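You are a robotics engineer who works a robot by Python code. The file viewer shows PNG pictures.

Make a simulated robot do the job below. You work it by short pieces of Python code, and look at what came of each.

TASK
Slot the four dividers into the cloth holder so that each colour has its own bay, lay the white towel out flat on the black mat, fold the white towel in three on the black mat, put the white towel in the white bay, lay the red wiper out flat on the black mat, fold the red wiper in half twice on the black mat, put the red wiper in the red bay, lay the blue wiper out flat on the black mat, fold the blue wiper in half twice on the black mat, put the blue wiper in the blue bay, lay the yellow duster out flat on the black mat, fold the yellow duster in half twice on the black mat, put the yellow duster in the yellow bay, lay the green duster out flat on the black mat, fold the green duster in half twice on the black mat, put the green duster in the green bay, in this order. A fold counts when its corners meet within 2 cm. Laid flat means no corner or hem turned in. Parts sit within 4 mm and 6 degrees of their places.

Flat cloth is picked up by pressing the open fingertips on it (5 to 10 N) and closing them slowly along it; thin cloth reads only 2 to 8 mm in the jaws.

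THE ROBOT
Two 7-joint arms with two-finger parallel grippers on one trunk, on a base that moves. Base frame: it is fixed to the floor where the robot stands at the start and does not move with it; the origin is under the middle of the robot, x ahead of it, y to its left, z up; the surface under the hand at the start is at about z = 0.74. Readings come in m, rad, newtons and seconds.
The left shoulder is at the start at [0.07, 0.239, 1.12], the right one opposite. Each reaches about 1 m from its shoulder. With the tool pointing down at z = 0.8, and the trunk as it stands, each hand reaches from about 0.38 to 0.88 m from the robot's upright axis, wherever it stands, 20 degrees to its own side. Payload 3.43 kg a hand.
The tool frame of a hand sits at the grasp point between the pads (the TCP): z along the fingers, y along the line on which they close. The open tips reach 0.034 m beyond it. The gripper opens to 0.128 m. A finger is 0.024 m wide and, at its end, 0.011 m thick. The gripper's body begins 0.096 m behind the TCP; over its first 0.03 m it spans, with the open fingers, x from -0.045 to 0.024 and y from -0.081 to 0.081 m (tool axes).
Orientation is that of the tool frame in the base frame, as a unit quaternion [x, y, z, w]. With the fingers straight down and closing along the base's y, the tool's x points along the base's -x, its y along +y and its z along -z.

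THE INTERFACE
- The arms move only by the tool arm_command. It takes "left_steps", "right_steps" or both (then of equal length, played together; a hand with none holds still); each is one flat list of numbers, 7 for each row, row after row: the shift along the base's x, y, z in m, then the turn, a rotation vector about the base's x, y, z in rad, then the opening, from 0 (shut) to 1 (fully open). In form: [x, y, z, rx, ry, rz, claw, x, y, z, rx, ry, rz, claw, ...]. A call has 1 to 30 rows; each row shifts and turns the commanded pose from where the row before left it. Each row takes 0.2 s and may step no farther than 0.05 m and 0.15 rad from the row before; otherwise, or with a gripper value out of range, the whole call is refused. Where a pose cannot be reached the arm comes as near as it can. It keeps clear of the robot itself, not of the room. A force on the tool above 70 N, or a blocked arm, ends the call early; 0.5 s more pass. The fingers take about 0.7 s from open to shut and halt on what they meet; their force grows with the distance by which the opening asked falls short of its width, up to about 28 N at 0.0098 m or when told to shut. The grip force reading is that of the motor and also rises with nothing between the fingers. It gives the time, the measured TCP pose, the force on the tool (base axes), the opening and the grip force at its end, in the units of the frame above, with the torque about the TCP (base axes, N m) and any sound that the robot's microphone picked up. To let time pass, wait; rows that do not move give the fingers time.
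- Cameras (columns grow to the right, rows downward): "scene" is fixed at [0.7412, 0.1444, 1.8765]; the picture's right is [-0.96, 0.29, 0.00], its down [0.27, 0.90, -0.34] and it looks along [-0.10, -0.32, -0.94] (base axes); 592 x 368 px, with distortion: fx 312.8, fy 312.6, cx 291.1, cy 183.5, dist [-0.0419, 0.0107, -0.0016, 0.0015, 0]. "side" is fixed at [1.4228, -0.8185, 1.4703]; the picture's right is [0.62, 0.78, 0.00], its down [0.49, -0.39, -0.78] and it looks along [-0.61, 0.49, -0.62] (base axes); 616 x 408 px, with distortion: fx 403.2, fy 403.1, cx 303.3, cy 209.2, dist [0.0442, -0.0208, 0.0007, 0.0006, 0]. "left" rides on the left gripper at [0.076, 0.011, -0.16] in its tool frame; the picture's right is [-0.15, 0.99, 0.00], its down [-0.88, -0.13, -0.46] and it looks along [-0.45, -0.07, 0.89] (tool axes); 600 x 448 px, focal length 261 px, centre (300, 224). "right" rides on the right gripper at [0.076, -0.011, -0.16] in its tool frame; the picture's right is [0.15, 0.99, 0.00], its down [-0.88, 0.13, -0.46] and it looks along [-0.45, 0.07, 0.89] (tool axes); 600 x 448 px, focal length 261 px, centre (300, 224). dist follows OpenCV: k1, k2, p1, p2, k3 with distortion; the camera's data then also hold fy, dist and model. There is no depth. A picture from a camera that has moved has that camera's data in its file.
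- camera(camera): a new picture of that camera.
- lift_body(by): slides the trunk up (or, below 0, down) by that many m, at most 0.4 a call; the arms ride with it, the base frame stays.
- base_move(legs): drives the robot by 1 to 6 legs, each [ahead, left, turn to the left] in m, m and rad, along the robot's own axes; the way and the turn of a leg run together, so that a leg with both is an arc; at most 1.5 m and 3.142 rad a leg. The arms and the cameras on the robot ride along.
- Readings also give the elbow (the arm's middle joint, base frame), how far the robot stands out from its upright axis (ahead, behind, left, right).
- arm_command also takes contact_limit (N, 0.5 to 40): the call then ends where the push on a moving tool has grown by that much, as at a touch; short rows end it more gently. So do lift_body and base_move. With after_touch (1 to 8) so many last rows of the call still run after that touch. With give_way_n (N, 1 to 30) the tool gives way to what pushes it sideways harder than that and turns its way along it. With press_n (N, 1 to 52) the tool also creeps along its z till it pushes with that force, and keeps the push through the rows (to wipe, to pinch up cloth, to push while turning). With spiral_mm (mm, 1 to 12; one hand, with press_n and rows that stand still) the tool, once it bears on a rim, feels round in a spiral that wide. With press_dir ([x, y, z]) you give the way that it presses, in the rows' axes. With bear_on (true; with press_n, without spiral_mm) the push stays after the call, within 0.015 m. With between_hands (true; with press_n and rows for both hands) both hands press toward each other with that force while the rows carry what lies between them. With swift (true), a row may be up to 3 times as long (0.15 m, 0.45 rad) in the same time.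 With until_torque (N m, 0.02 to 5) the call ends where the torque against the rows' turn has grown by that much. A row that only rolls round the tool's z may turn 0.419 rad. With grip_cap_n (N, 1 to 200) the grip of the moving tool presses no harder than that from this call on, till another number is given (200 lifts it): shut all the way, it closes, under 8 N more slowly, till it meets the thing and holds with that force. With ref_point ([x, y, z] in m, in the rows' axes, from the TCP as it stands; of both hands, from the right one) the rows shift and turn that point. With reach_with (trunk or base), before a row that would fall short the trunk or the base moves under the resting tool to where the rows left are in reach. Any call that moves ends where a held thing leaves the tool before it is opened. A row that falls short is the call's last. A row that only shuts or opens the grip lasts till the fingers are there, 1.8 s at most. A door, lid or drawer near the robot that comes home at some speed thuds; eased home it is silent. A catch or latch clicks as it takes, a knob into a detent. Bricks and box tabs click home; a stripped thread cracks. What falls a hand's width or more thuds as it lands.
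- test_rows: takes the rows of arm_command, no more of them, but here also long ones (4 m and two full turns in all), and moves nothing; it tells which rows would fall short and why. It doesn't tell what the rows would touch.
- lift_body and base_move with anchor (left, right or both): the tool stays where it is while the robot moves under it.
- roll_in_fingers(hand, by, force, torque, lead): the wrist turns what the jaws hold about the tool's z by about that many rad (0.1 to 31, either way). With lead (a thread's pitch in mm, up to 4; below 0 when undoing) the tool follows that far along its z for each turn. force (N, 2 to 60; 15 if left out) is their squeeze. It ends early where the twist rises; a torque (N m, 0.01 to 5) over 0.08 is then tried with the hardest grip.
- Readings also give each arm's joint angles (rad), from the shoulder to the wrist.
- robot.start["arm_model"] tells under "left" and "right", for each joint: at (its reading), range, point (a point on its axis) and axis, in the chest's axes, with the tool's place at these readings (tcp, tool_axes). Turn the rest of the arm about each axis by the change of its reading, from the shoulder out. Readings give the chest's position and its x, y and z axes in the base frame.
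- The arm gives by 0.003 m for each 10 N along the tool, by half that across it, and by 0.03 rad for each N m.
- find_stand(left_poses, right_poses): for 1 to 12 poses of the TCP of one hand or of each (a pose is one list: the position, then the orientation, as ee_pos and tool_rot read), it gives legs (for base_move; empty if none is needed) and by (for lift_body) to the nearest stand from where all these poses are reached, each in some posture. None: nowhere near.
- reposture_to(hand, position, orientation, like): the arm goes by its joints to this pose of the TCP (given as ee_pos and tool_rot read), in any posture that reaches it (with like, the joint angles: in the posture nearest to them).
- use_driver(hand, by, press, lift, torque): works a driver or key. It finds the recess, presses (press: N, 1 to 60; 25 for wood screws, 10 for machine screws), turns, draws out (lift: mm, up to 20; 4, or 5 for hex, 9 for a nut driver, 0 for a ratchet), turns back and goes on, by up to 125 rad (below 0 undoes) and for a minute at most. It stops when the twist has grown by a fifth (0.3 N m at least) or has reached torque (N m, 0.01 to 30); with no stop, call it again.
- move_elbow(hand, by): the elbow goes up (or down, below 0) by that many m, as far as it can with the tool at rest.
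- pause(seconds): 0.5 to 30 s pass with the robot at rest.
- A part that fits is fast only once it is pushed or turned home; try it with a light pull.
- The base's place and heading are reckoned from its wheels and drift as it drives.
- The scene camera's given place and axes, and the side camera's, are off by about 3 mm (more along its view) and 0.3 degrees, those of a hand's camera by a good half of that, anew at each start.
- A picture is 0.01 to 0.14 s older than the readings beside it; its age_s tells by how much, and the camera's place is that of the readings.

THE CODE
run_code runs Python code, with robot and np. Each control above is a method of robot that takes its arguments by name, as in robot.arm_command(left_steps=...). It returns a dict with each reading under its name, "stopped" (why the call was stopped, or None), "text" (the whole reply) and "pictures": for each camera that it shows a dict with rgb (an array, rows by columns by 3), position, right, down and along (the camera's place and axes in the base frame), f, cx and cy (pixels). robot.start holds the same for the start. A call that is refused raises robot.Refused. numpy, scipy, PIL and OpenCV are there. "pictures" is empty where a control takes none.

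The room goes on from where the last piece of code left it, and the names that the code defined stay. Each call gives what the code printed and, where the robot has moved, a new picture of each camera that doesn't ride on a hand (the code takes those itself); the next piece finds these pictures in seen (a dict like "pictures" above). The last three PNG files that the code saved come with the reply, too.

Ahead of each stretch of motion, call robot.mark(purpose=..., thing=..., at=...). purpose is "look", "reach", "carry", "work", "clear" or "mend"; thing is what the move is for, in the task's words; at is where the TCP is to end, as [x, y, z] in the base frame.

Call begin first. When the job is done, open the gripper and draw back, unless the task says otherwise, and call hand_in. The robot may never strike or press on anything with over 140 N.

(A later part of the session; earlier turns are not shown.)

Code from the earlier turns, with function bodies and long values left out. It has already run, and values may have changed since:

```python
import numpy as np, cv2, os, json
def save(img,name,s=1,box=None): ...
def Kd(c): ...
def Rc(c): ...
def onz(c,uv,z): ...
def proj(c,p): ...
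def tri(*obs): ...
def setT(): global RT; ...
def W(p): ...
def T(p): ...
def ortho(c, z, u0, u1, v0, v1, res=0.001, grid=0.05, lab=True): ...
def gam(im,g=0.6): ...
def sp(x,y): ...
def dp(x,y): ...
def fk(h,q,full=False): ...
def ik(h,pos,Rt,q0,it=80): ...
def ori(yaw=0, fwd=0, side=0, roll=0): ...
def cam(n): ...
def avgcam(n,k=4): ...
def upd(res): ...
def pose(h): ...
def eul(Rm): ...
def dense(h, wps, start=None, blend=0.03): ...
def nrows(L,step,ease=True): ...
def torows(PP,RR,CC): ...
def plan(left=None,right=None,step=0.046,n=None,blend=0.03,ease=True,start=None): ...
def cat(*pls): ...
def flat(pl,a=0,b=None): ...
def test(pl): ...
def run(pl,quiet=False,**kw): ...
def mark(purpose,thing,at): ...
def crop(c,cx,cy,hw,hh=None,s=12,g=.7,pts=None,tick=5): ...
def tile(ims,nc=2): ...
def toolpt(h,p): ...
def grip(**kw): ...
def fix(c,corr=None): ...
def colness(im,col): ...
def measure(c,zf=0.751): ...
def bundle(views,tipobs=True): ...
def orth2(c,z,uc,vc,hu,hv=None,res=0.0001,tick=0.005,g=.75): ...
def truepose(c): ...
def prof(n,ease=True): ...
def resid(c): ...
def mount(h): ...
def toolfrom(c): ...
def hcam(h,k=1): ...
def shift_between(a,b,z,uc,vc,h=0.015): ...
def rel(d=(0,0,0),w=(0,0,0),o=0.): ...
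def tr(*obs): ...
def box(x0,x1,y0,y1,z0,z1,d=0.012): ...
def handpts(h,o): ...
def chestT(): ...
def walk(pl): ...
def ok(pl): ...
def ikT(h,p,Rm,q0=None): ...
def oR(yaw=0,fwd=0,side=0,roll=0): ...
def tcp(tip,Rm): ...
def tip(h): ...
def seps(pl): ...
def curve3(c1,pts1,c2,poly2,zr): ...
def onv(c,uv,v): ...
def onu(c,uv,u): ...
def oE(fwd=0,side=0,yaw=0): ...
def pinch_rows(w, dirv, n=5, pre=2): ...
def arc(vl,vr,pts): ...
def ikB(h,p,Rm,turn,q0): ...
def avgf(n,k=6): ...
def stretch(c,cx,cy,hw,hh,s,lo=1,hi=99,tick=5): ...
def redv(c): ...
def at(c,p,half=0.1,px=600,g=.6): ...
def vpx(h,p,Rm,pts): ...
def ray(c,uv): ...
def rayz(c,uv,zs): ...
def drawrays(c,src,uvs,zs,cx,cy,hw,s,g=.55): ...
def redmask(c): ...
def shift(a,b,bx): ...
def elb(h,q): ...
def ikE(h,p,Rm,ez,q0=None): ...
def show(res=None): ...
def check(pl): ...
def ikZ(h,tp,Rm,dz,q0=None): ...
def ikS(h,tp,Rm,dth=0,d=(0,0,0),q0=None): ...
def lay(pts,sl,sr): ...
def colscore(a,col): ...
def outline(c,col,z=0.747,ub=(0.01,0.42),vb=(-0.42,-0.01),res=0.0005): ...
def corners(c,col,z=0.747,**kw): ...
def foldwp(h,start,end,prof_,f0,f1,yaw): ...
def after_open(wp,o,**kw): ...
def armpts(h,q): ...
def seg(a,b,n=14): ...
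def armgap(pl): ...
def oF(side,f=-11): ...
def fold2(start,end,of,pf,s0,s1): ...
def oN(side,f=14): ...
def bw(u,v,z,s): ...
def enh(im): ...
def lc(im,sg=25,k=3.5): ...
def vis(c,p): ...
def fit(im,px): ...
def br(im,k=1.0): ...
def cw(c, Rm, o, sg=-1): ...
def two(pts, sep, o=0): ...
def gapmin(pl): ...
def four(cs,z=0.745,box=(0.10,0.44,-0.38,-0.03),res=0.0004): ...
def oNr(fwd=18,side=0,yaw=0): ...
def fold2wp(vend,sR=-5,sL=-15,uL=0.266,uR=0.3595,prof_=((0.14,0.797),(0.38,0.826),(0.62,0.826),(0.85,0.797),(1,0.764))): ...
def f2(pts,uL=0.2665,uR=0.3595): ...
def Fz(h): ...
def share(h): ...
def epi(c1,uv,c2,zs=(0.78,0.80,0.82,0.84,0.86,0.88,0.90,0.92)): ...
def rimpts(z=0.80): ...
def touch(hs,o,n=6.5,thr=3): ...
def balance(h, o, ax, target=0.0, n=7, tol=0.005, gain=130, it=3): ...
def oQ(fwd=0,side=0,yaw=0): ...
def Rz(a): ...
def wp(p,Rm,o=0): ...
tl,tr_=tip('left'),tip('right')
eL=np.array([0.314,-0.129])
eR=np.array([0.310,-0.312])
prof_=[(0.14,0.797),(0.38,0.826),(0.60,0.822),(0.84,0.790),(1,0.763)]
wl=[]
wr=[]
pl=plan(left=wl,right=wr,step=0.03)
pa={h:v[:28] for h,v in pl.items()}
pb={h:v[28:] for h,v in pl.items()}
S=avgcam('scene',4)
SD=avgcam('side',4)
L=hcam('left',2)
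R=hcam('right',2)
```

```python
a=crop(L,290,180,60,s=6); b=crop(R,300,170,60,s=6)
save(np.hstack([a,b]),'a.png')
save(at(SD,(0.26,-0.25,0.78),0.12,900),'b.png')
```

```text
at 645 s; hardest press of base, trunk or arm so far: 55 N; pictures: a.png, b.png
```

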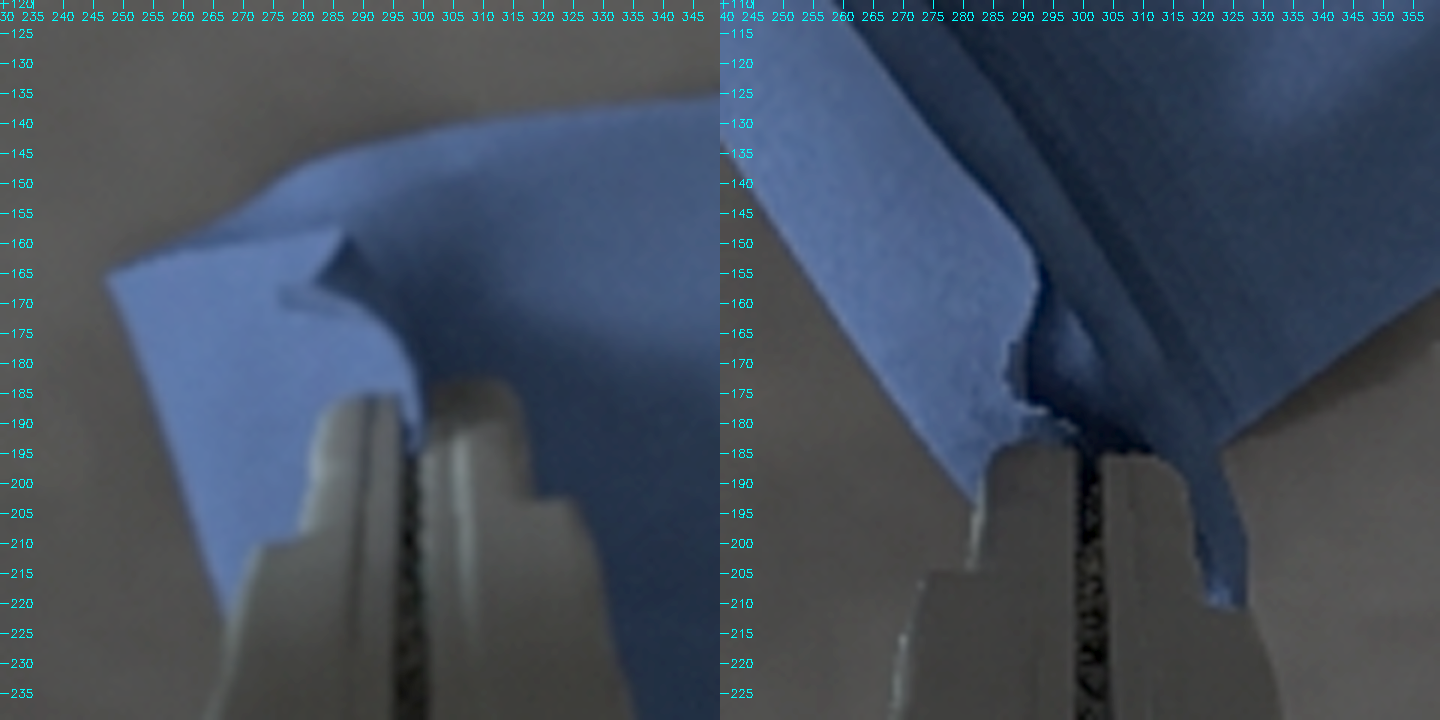

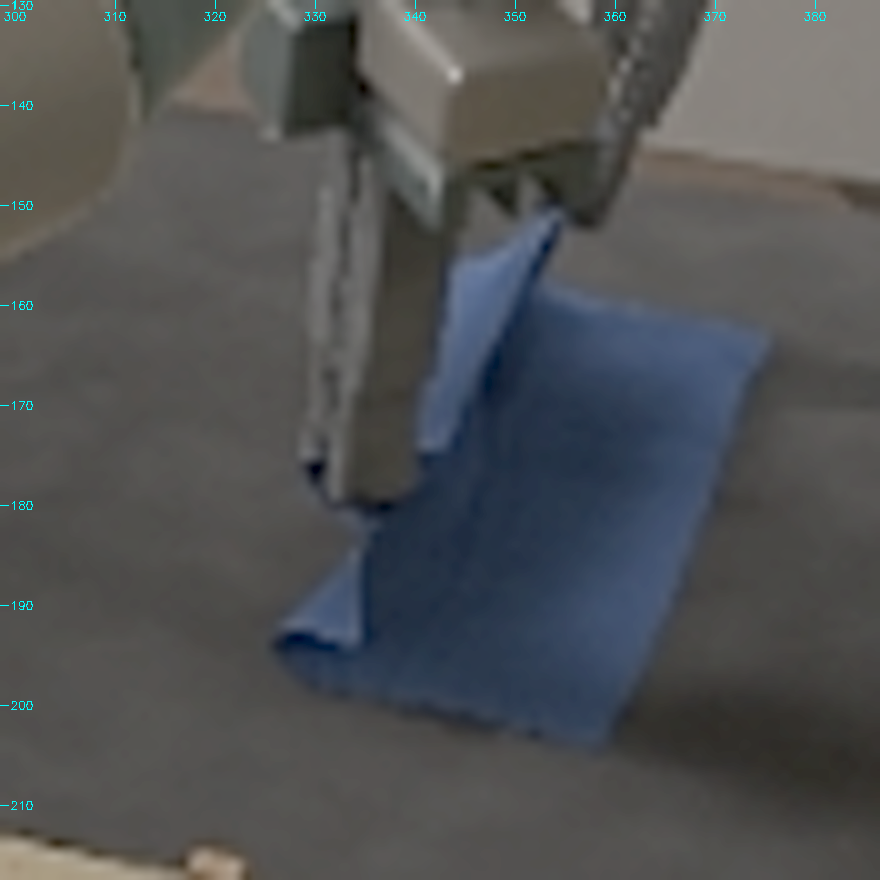

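```python
run(pb)
print(tip('left'),tip('right'))
S=avgcam('scene',4); SD=avgcam('side',4); L=hcam('left',2); R=hcam('right',2)
save(four([S,SD,L,R],box=(0.16,0.40,-0.38,-0.04),res=0.0005),'a.png')
a=crop(L,290,180,70,s=5); b=crop(R,300,180,70,s=5)
save(np.hstack([a,b]),'b.png')
save(at(SD,(0.28,-0.25,0.76),0.12,900),'c.png')
```

```text
t 647.5 stopped None
left [ 0.3258 -0.1279  0.7935] ZYX [-90.1   -0.1  -19.83] F [ 0.8 -0.2 -0.5] M [ 0.01 -0.08  0.  ] open 0.0018 gf 27.9 q [ 1.59  0.33 -1.86  1.25  1.95 -1.52 -0.7 ]
right [ 0.3149 -0.3135  0.7923] ZYX [-179.62   -6.02   -2.67] F [ 0.8 -0.5  0.1] M [-0.03  0.02  0.06] open 0.0017 gf 27.3 q [ 1.39  0.4  -1.49  1.53 -1.63  1.58  1.12]
  >> left joints allow a turn about the tool's z of: [2.269, -4.014]
  >> right joints allow a turn about the tool's z of: [1.92, -4.014]
  >> hardest press of base, trunk or arm so far: 55 N
  >> stops so far: 1
elbows [0.175 0.109 1.106] [ 0.158 -0.61   1.034]
[ 0.3143 -0.1279  0.7615] [ 0.3113 -0.312   0.7585]
at 648 s; hardest press of base, trunk or arm so far: 55 N; pictures: scene, side, a.png, b.png, c.png
```

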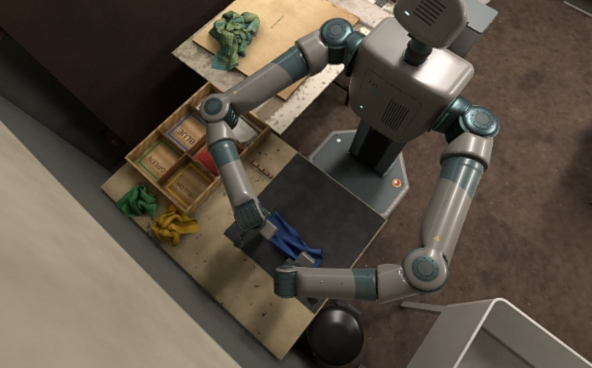

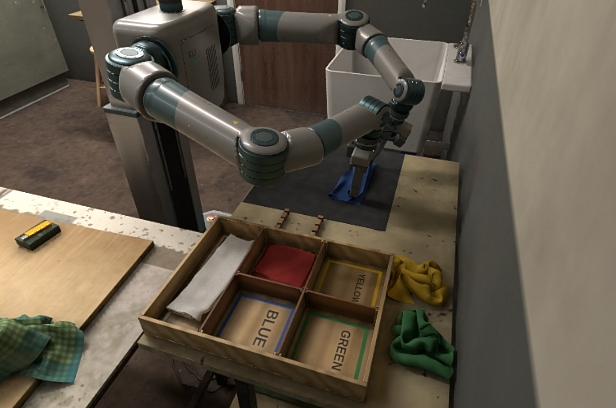

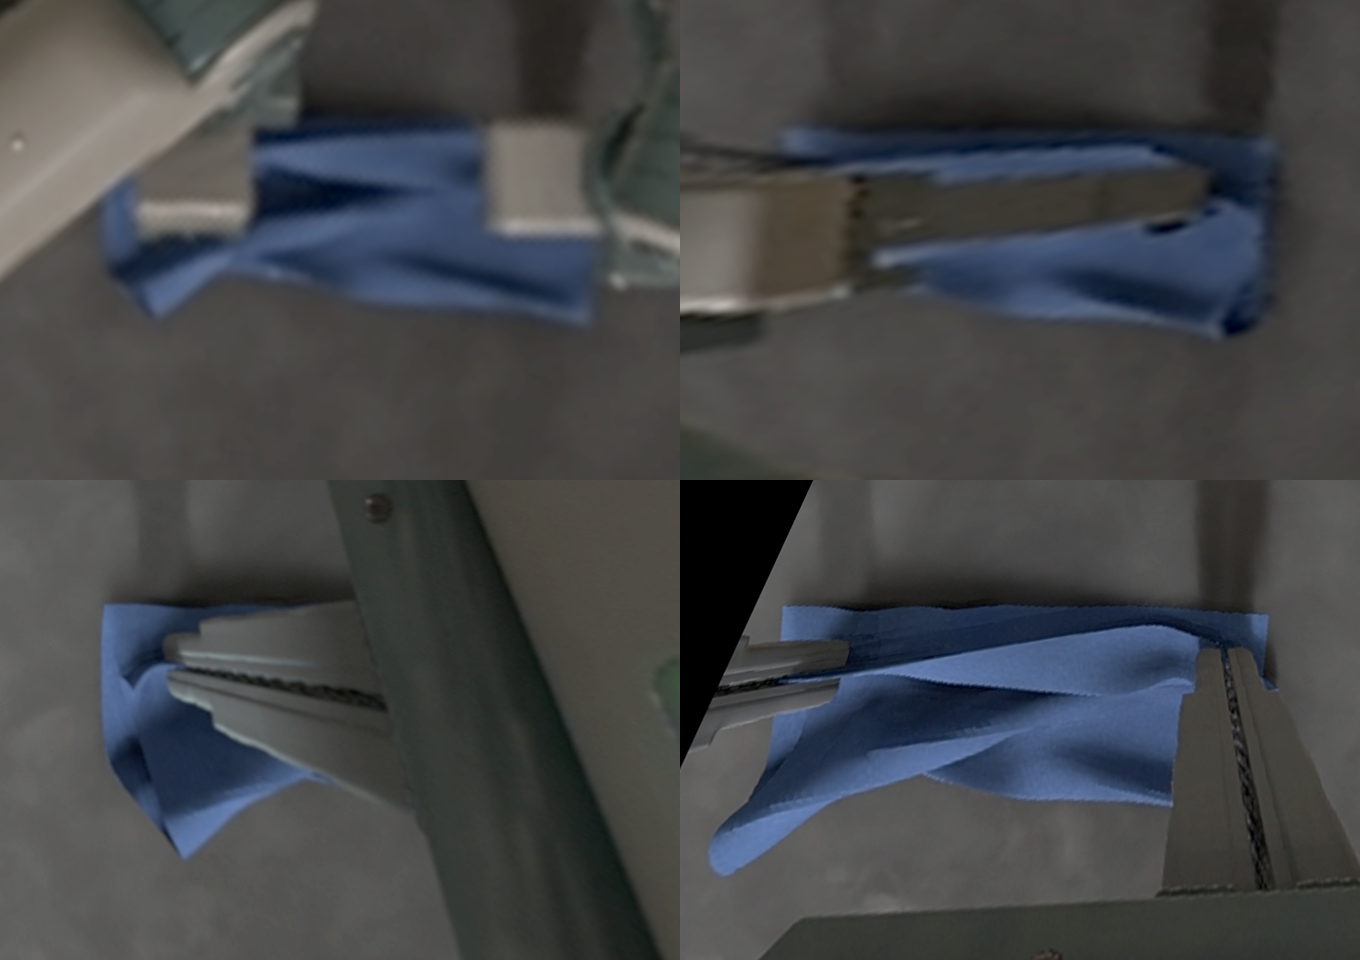

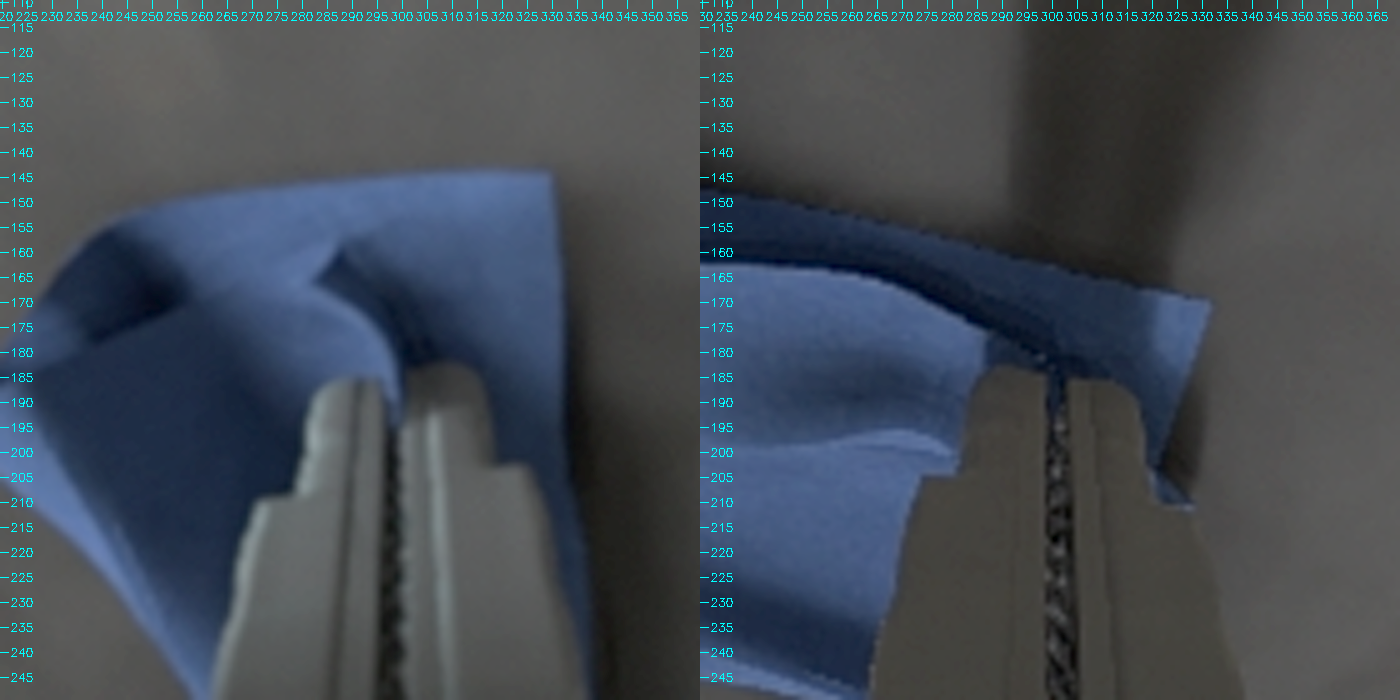

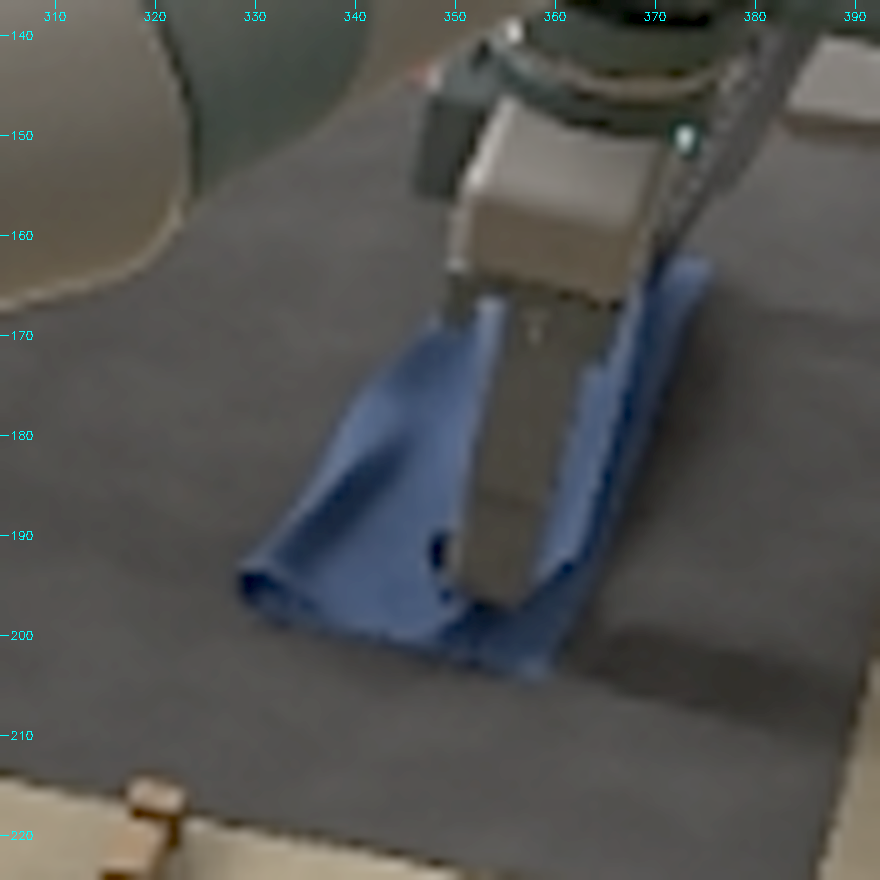

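```python
wl=[wp((0.275,-0.125,0.795),oE(-14)),wp((0.21,-0.121,0.815),oE(-4)),wp((0.147,-0.119,0.795),oE(4))]
wr=[wp((0.275,-0.312,0.792),oR(0,-5,2)),wp((0.215,-0.311,0.808),oR(0,-3,2)),wp((0.168,-0.309,0.790),oR(0,0,2))]
pl=plan(left=wl,right=wr,step=0.02)
print(len(pl['left']),ok(pl),gapmin(pl),armgap(pl).min(),seps(pl))
```

```text
hands apart (0.062, 0) max u {'left': 0.466, 'right': 0.435} body z {'left': 0.856, 'right': 0.881} finger z {'left': 0.756, 'right': 0.757}
 | left elbow z>=1.10 margin (0.24, 4) q [ 1.77  0.55 -1.95  2.27  1.45 -1.26  0.16] | right elbow z>=1.03 margin (0.39, 6) q [ 1.4   0.51 -1.5   2.11 -1.71  1.6   1.59]
rows 12 | every row is in reach
12 True 0.062163251649724936 0.194 [0.184 0.185 0.185 0.186 0.187 0.188 0.189 0.19  0.191 0.191 0.191 0.191 0.191]
at 648 s; hardest press of base, trunk or arm so far: 55 N; pictures: scene, side
```

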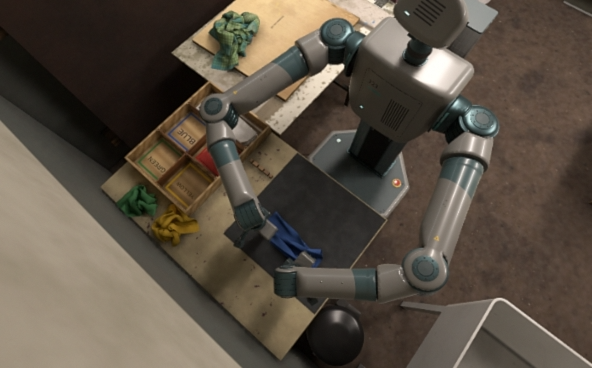

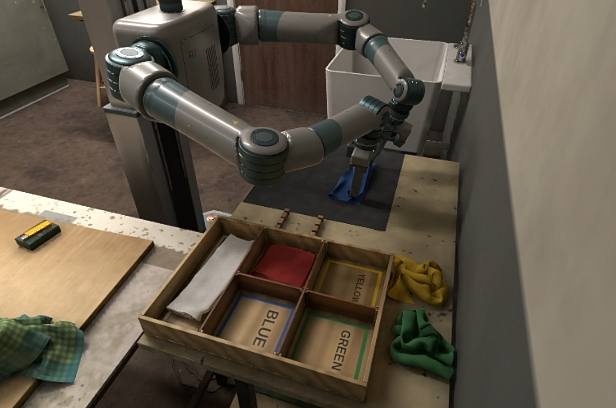

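```python
mark('mend','blue wiper',wl[-1][0])
run(pl)
def look4(box=(0.08,0.40,-0.38,-0.04),res=0.00055,name='a.png',z=0.745):
    global S,SD,L,R
    S=avgcam('scene',4); SD=avgcam('side',4); L=hcam('left',2); R=hcam('right',2)
    save(four([S,SD,L,R],z=z,box=box,res=res),name)
look4()
save(gam(np.hstack([L['rgb'][:330],R['rgb'][:330]]),.7),'b.png',s=1.3)
save(at(SD,(0.23,-0.25,0.76),0.14,900),'c.png')
```

```text
t 650.7 stopped None
left [ 0.1458 -0.1183  0.83  ] ZYX [-89.92   0.01   3.64] F [-0.2 -1.2 -0.4] M [0.02 0.06 0.02] open 0.0018 gf 28.5 q [ 1.77  0.56 -1.94  2.28  1.46 -1.27  0.16]
right [ 0.167  -0.3092  0.8249] ZYX [-179.79   -0.05   -1.81] F [-0.9  2.4  0.2] M [ 0.05 -0.02  0.11] open 0.0017 gf 27.9 q [ 1.4   0.5  -1.49  2.13 -1.7   1.61  1.6 ]
  >> left joints allow a turn about the tool's z of: [3.142, -2.793]
  >> right joints allow a turn about the tool's z of: [1.396, -4.538]
  >> hardest press of base, trunk or arm so far: 55 N
  >> stops so far: 1
elbows [0.137 0.204 1.171] [ 0.139 -0.657  1.041]
at 651 s; hardest press of base, trunk or arm so far: 55 N; pictures: scene, side, a.png, b.png, c.png
```

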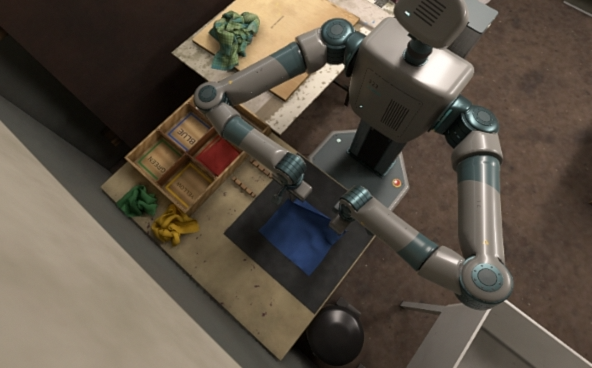

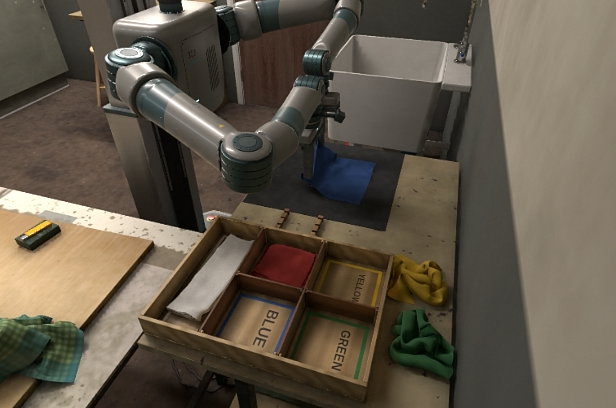

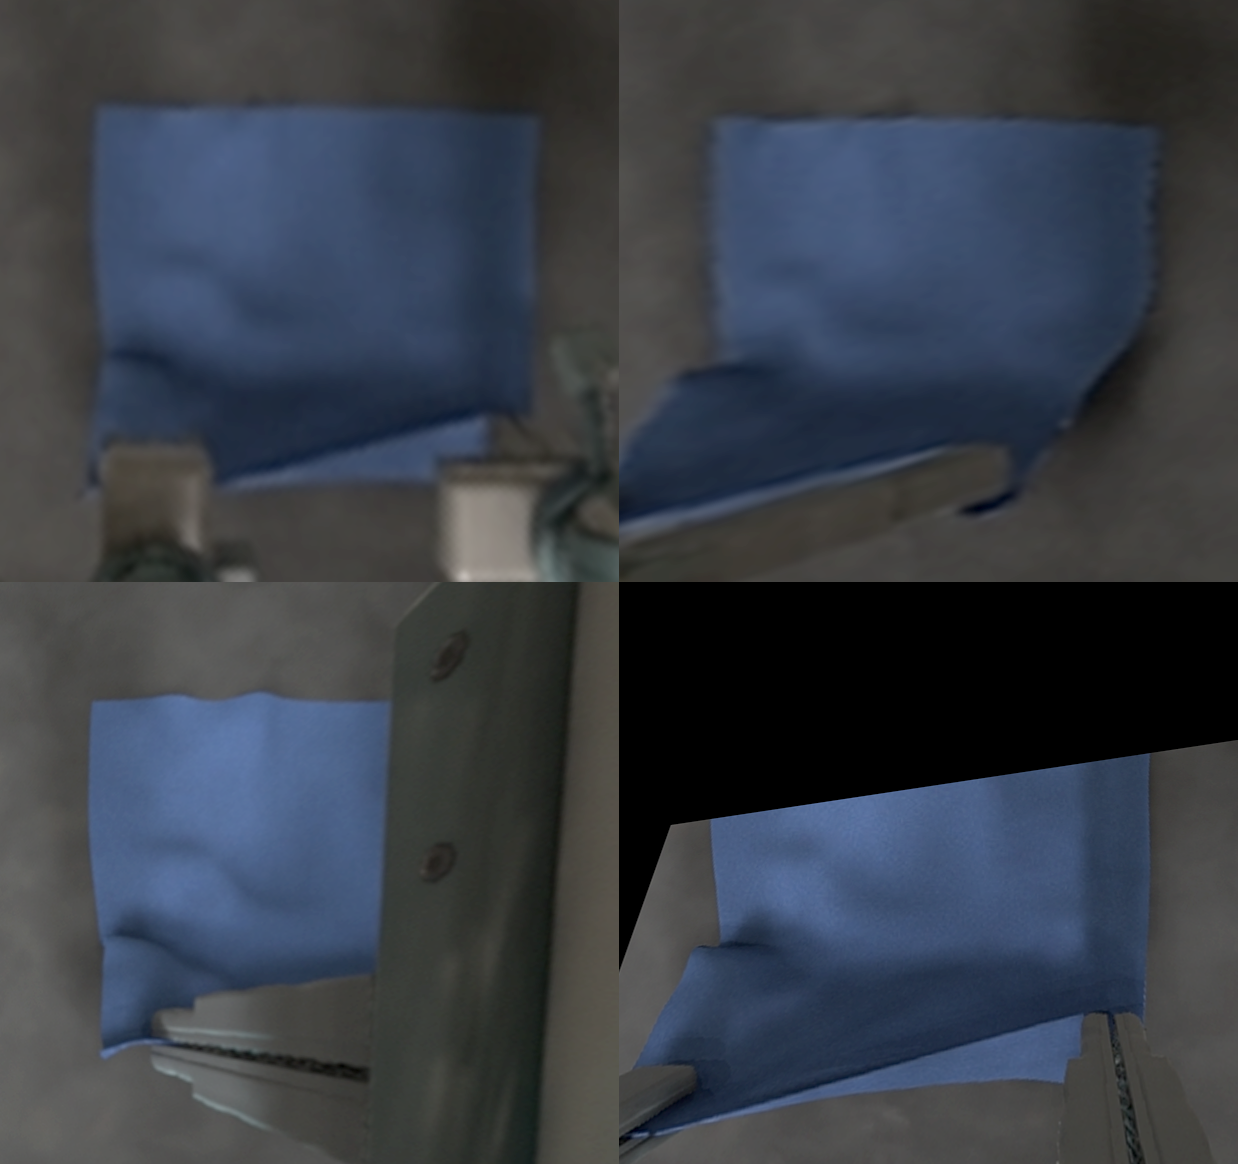

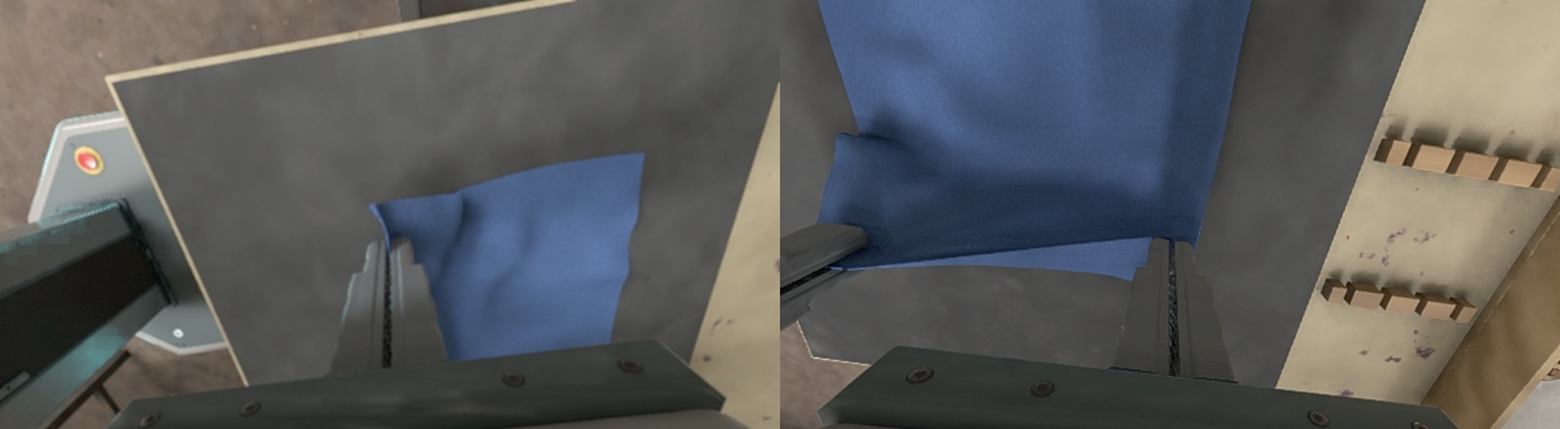

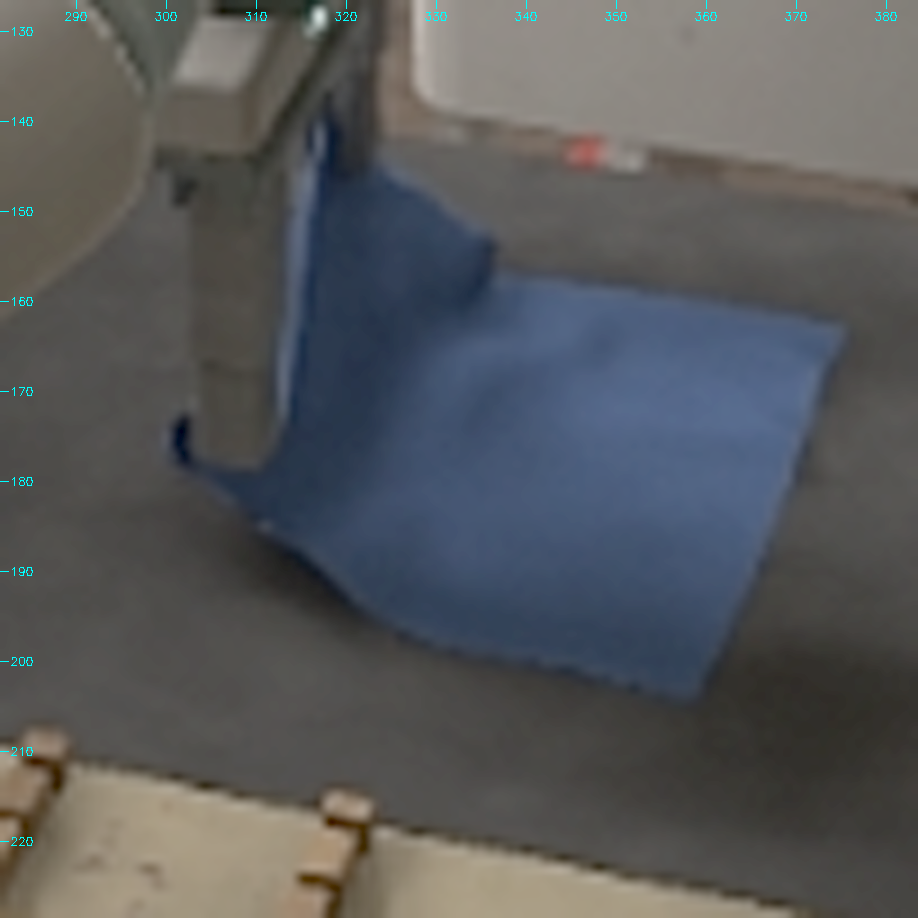

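```python
wl0=[wp((0.128,-0.120,0.783),oE(5))]; wr0=[wp((0.160,-0.3085,0.785),oR(0,0,2))]
p0=plan(left=wl0,right=wr0,n=4)
st={'left':wl0[-1],'right':wr0[-1]}
```

```text
at 651 s; hardest press of base, trunk or arm so far: 55 N; pictures: none, as the robot has not moved
```

```python
wl=[wp((0.17,-0.1205,0.797),oE(0)),wp((0.22,-0.121,0.802),oE(-8)),wp((0.255,-0.121,0.797),oE(-14))]
wr=[wp((0.185,-0.310,0.793),oR(0,-2,2)),wp((0.226,-0.311,0.797),oR(0,-4,2)),wp((0.258,-0.312,0.792),oR(0,-6,2))]
p1=plan(left=wl,right=wr,step=0.018,start={'left':wl0[-1][:2],'right':wr0[-1][:2]})
pl=cat(p0,p1)
print(len(pl['left']),ok(pl),gapmin(pl),armgap(pl).min(),seps(pl))
mark('work','blue wiper',wl[-1][0])
run(pl)
look4()
save(gam(np.hstack([L['rgb'][:330],R['rgb'][:330]]),.7),'b.png',s=1.3)
save(at(SD,(0.25,-0.25,0.76),0.13,900),'c.png')
```

```text
hands apart (0.065, 3) max u {'left': 0.385, 'right': 0.382} body z {'left': 0.903, 'right': 0.912} finger z {'left': 0.782, 'right': 0.784}
 | right elbow z>=1.04 margin (0.38, 4) q [ 1.42  0.45 -1.47  1.73 -1.59  1.62  1.27] | left elbow z>=1.14 margin (0.18, 4) q [ 1.7   0.45 -1.89  1.63  1.9  -1.41 -0.47]
rows 14 | every row is in reach
14 True 0.06517953074858183 0.196 [0.191 0.191 0.191 0.191 0.191 0.191 0.191 0.191 0.191 0.191 0.191 0.191 0.191 0.191 0.191]
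t 654.3 stopped None
left [ 0.2628 -0.1228  0.8289] ZYX [-90.05   0.05 -13.47] F [-0.9  0.3 -0.1] M [ 0.03 -0.02  0.01] open 0.0018 gf 28.5 q [ 1.7   0.46 -1.88  1.66  1.88 -1.4  -0.44]
right [ 0.261  -0.3144  0.8243] ZYX [179.74  -5.86  -1.62] F [-0.4  0.1  0.5] M [0.01 0.02 0.02] open 0.0017 gf 27.8 q [ 1.43  0.45 -1.48  1.74 -1.59  1.62  1.29]
  >> left joints allow a turn about the tool's z of: [2.618, -3.665]
  >> right joints allow a turn about the tool's z of: [1.745, -4.189]
  >> hardest press of base, trunk or arm so far: 55 N
  >> stops so far: 1
elbows [0.157 0.165 1.146] [ 0.155 -0.633  1.05 ]
at 654 s; hardest press of base, trunk or arm so far: 55 N; pictures: scene, side, a.png, b.png, c.png
```

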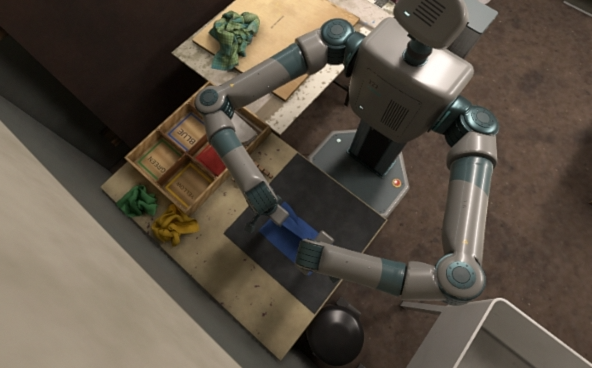

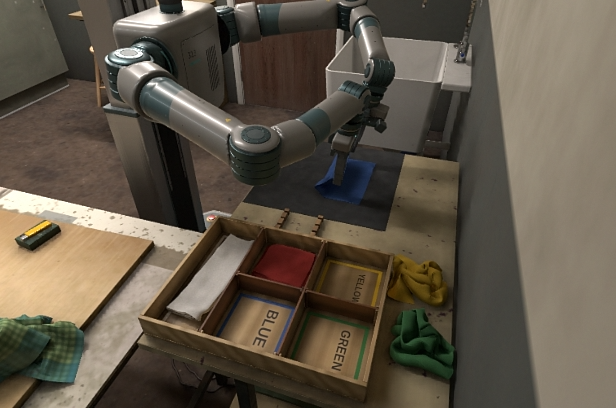

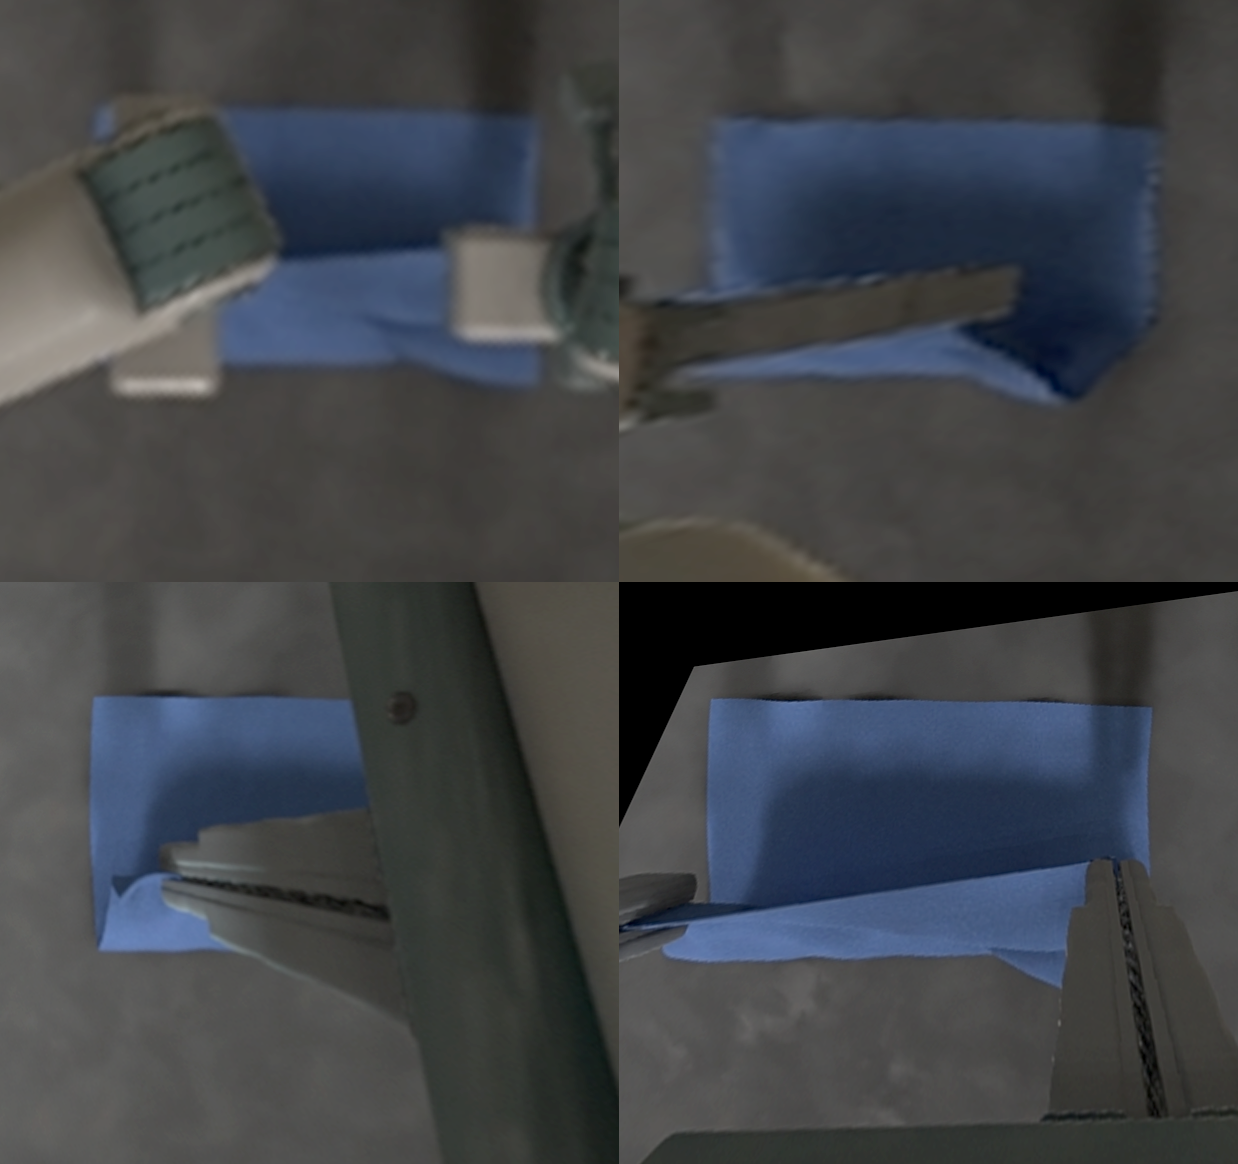

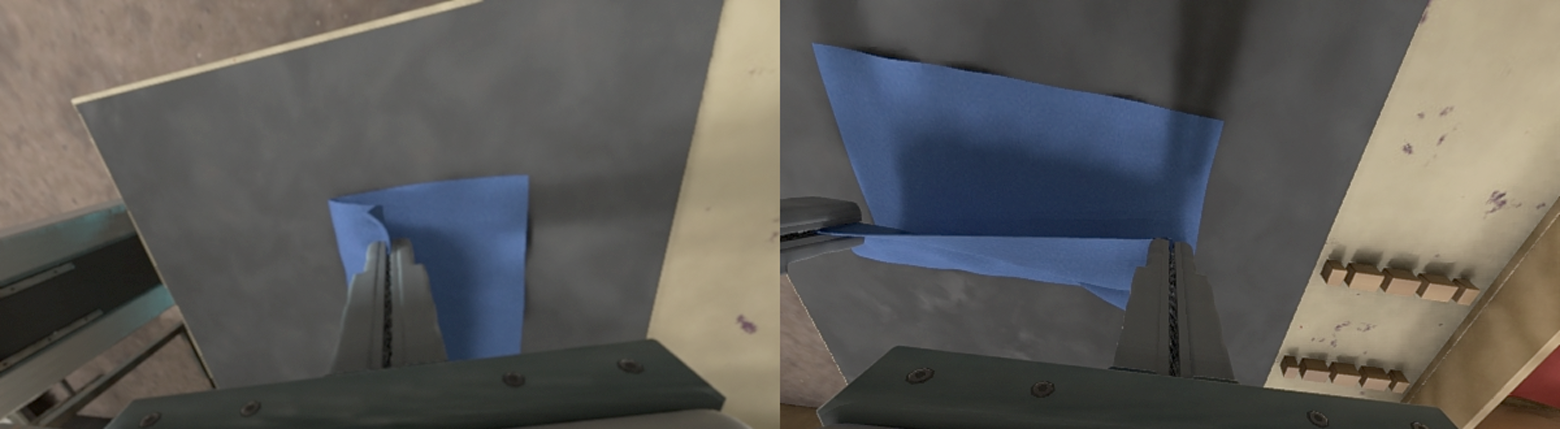

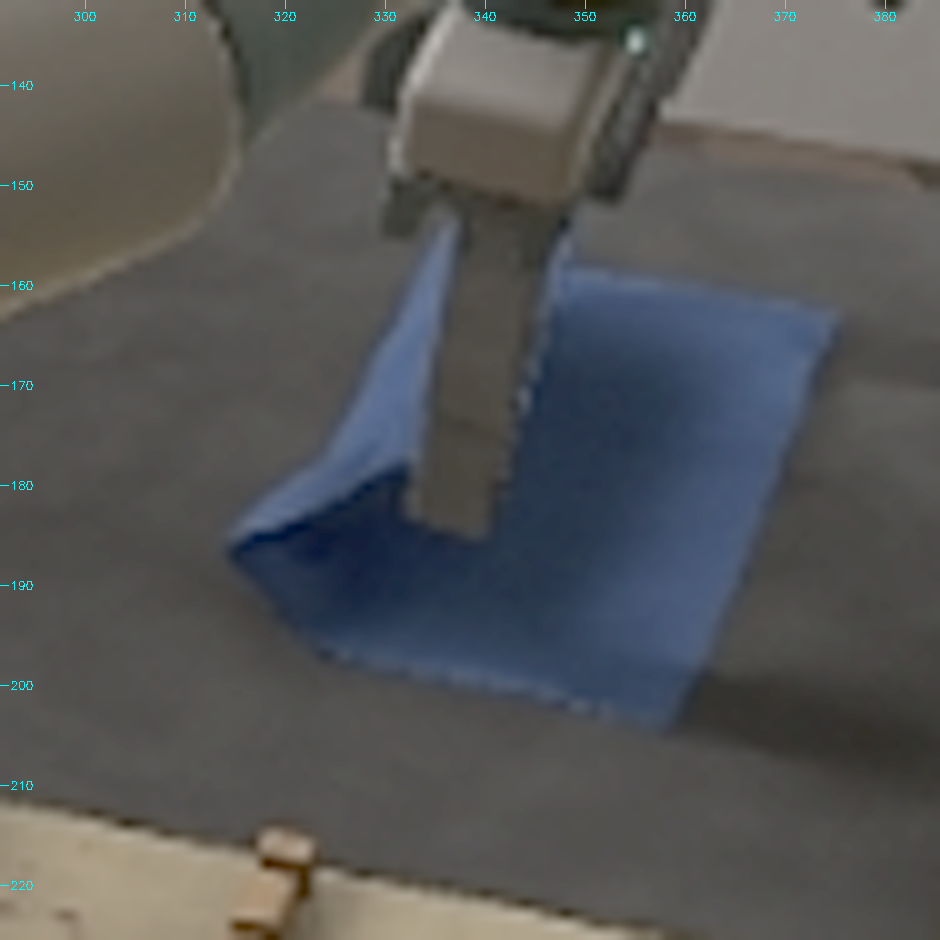

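```python
wl=[wp((0.287,-0.1195,0.784),oE(-19)),wp((0.310,-0.118,0.766),oE(-22))]
wr=[wp((0.288,-0.3125,0.778),oR(0,-7,2)),wp((0.308,-0.311,0.761),oR(0,-6,2))]
pl=plan(left=wl,right=wr,step=0.014)
print(len(pl['left']),ok(pl),seps(pl))
mark('work','blue wiper',wl[-1][0])
run(pl)
look4(box=(0.16,0.40,-0.38,-0.04),res=0.0005)
save(np.hstack([crop(L,290,180,70,s=5),crop(R,300,180,70,s=5)]),'b.png')
save(at(SD,(0.28,-0.25,0.76),0.12,900),'c.png')
print(tip('left'),tip('right'))
```

```text
hands apart (0.066, 0) max u {'left': 0.471, 'right': 0.432} body z {'left': 0.855, 'right': 0.884} finger z {'left': 0.76, 'right': 0.759}
 | left elbow z>=1.10 margin (0.46, 6) q [ 1.59  0.32 -1.88  1.21  1.99 -1.55 -0.74] | right elbow z>=1.04 margin (0.39, 6) q [ 1.4   0.39 -1.5   1.52 -1.62  1.58  1.12]
rows 6 | every row is in reach
6 True [0.191 0.191 0.192 0.193 0.193 0.193 0.193]
t 656.3 stopped None
left [ 0.3219 -0.117   0.7968] ZYX [-89.93  -0.25 -22.13] F [-0.2 -1.1 -0.6] M [ 0.02 -0.02  0.  ] open 0.0018 gf 27.7 q [ 1.6   0.34 -1.88  1.24  1.99 -1.55 -0.73]
right [ 0.3125 -0.3111  0.7958] ZYX [-179.86   -6.05   -2.18] F [0.3 2.1 0. ] M [ 0.08 -0.01  0.07] open 0.0017 gf 28.4 q [ 1.4   0.4  -1.49  1.54 -1.62  1.58  1.13]
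  >> left joints allow a turn about the tool's z of: [2.269, -4.014]
  >> right joints allow a turn about the tool's z of: [1.92, -4.014]
  >> hardest press of base, trunk or arm so far: 55 N
  >> stops so far: 1
elbows [0.177 0.114 1.104] [ 0.157 -0.611  1.036]
[ 0.3091 -0.1172  0.7653] [ 0.309  -0.3098  0.762 ]
at 656 s; hardest press of base, trunk or arm so far: 55 N; pictures: scene, side, a.png, b.png, c.png
```

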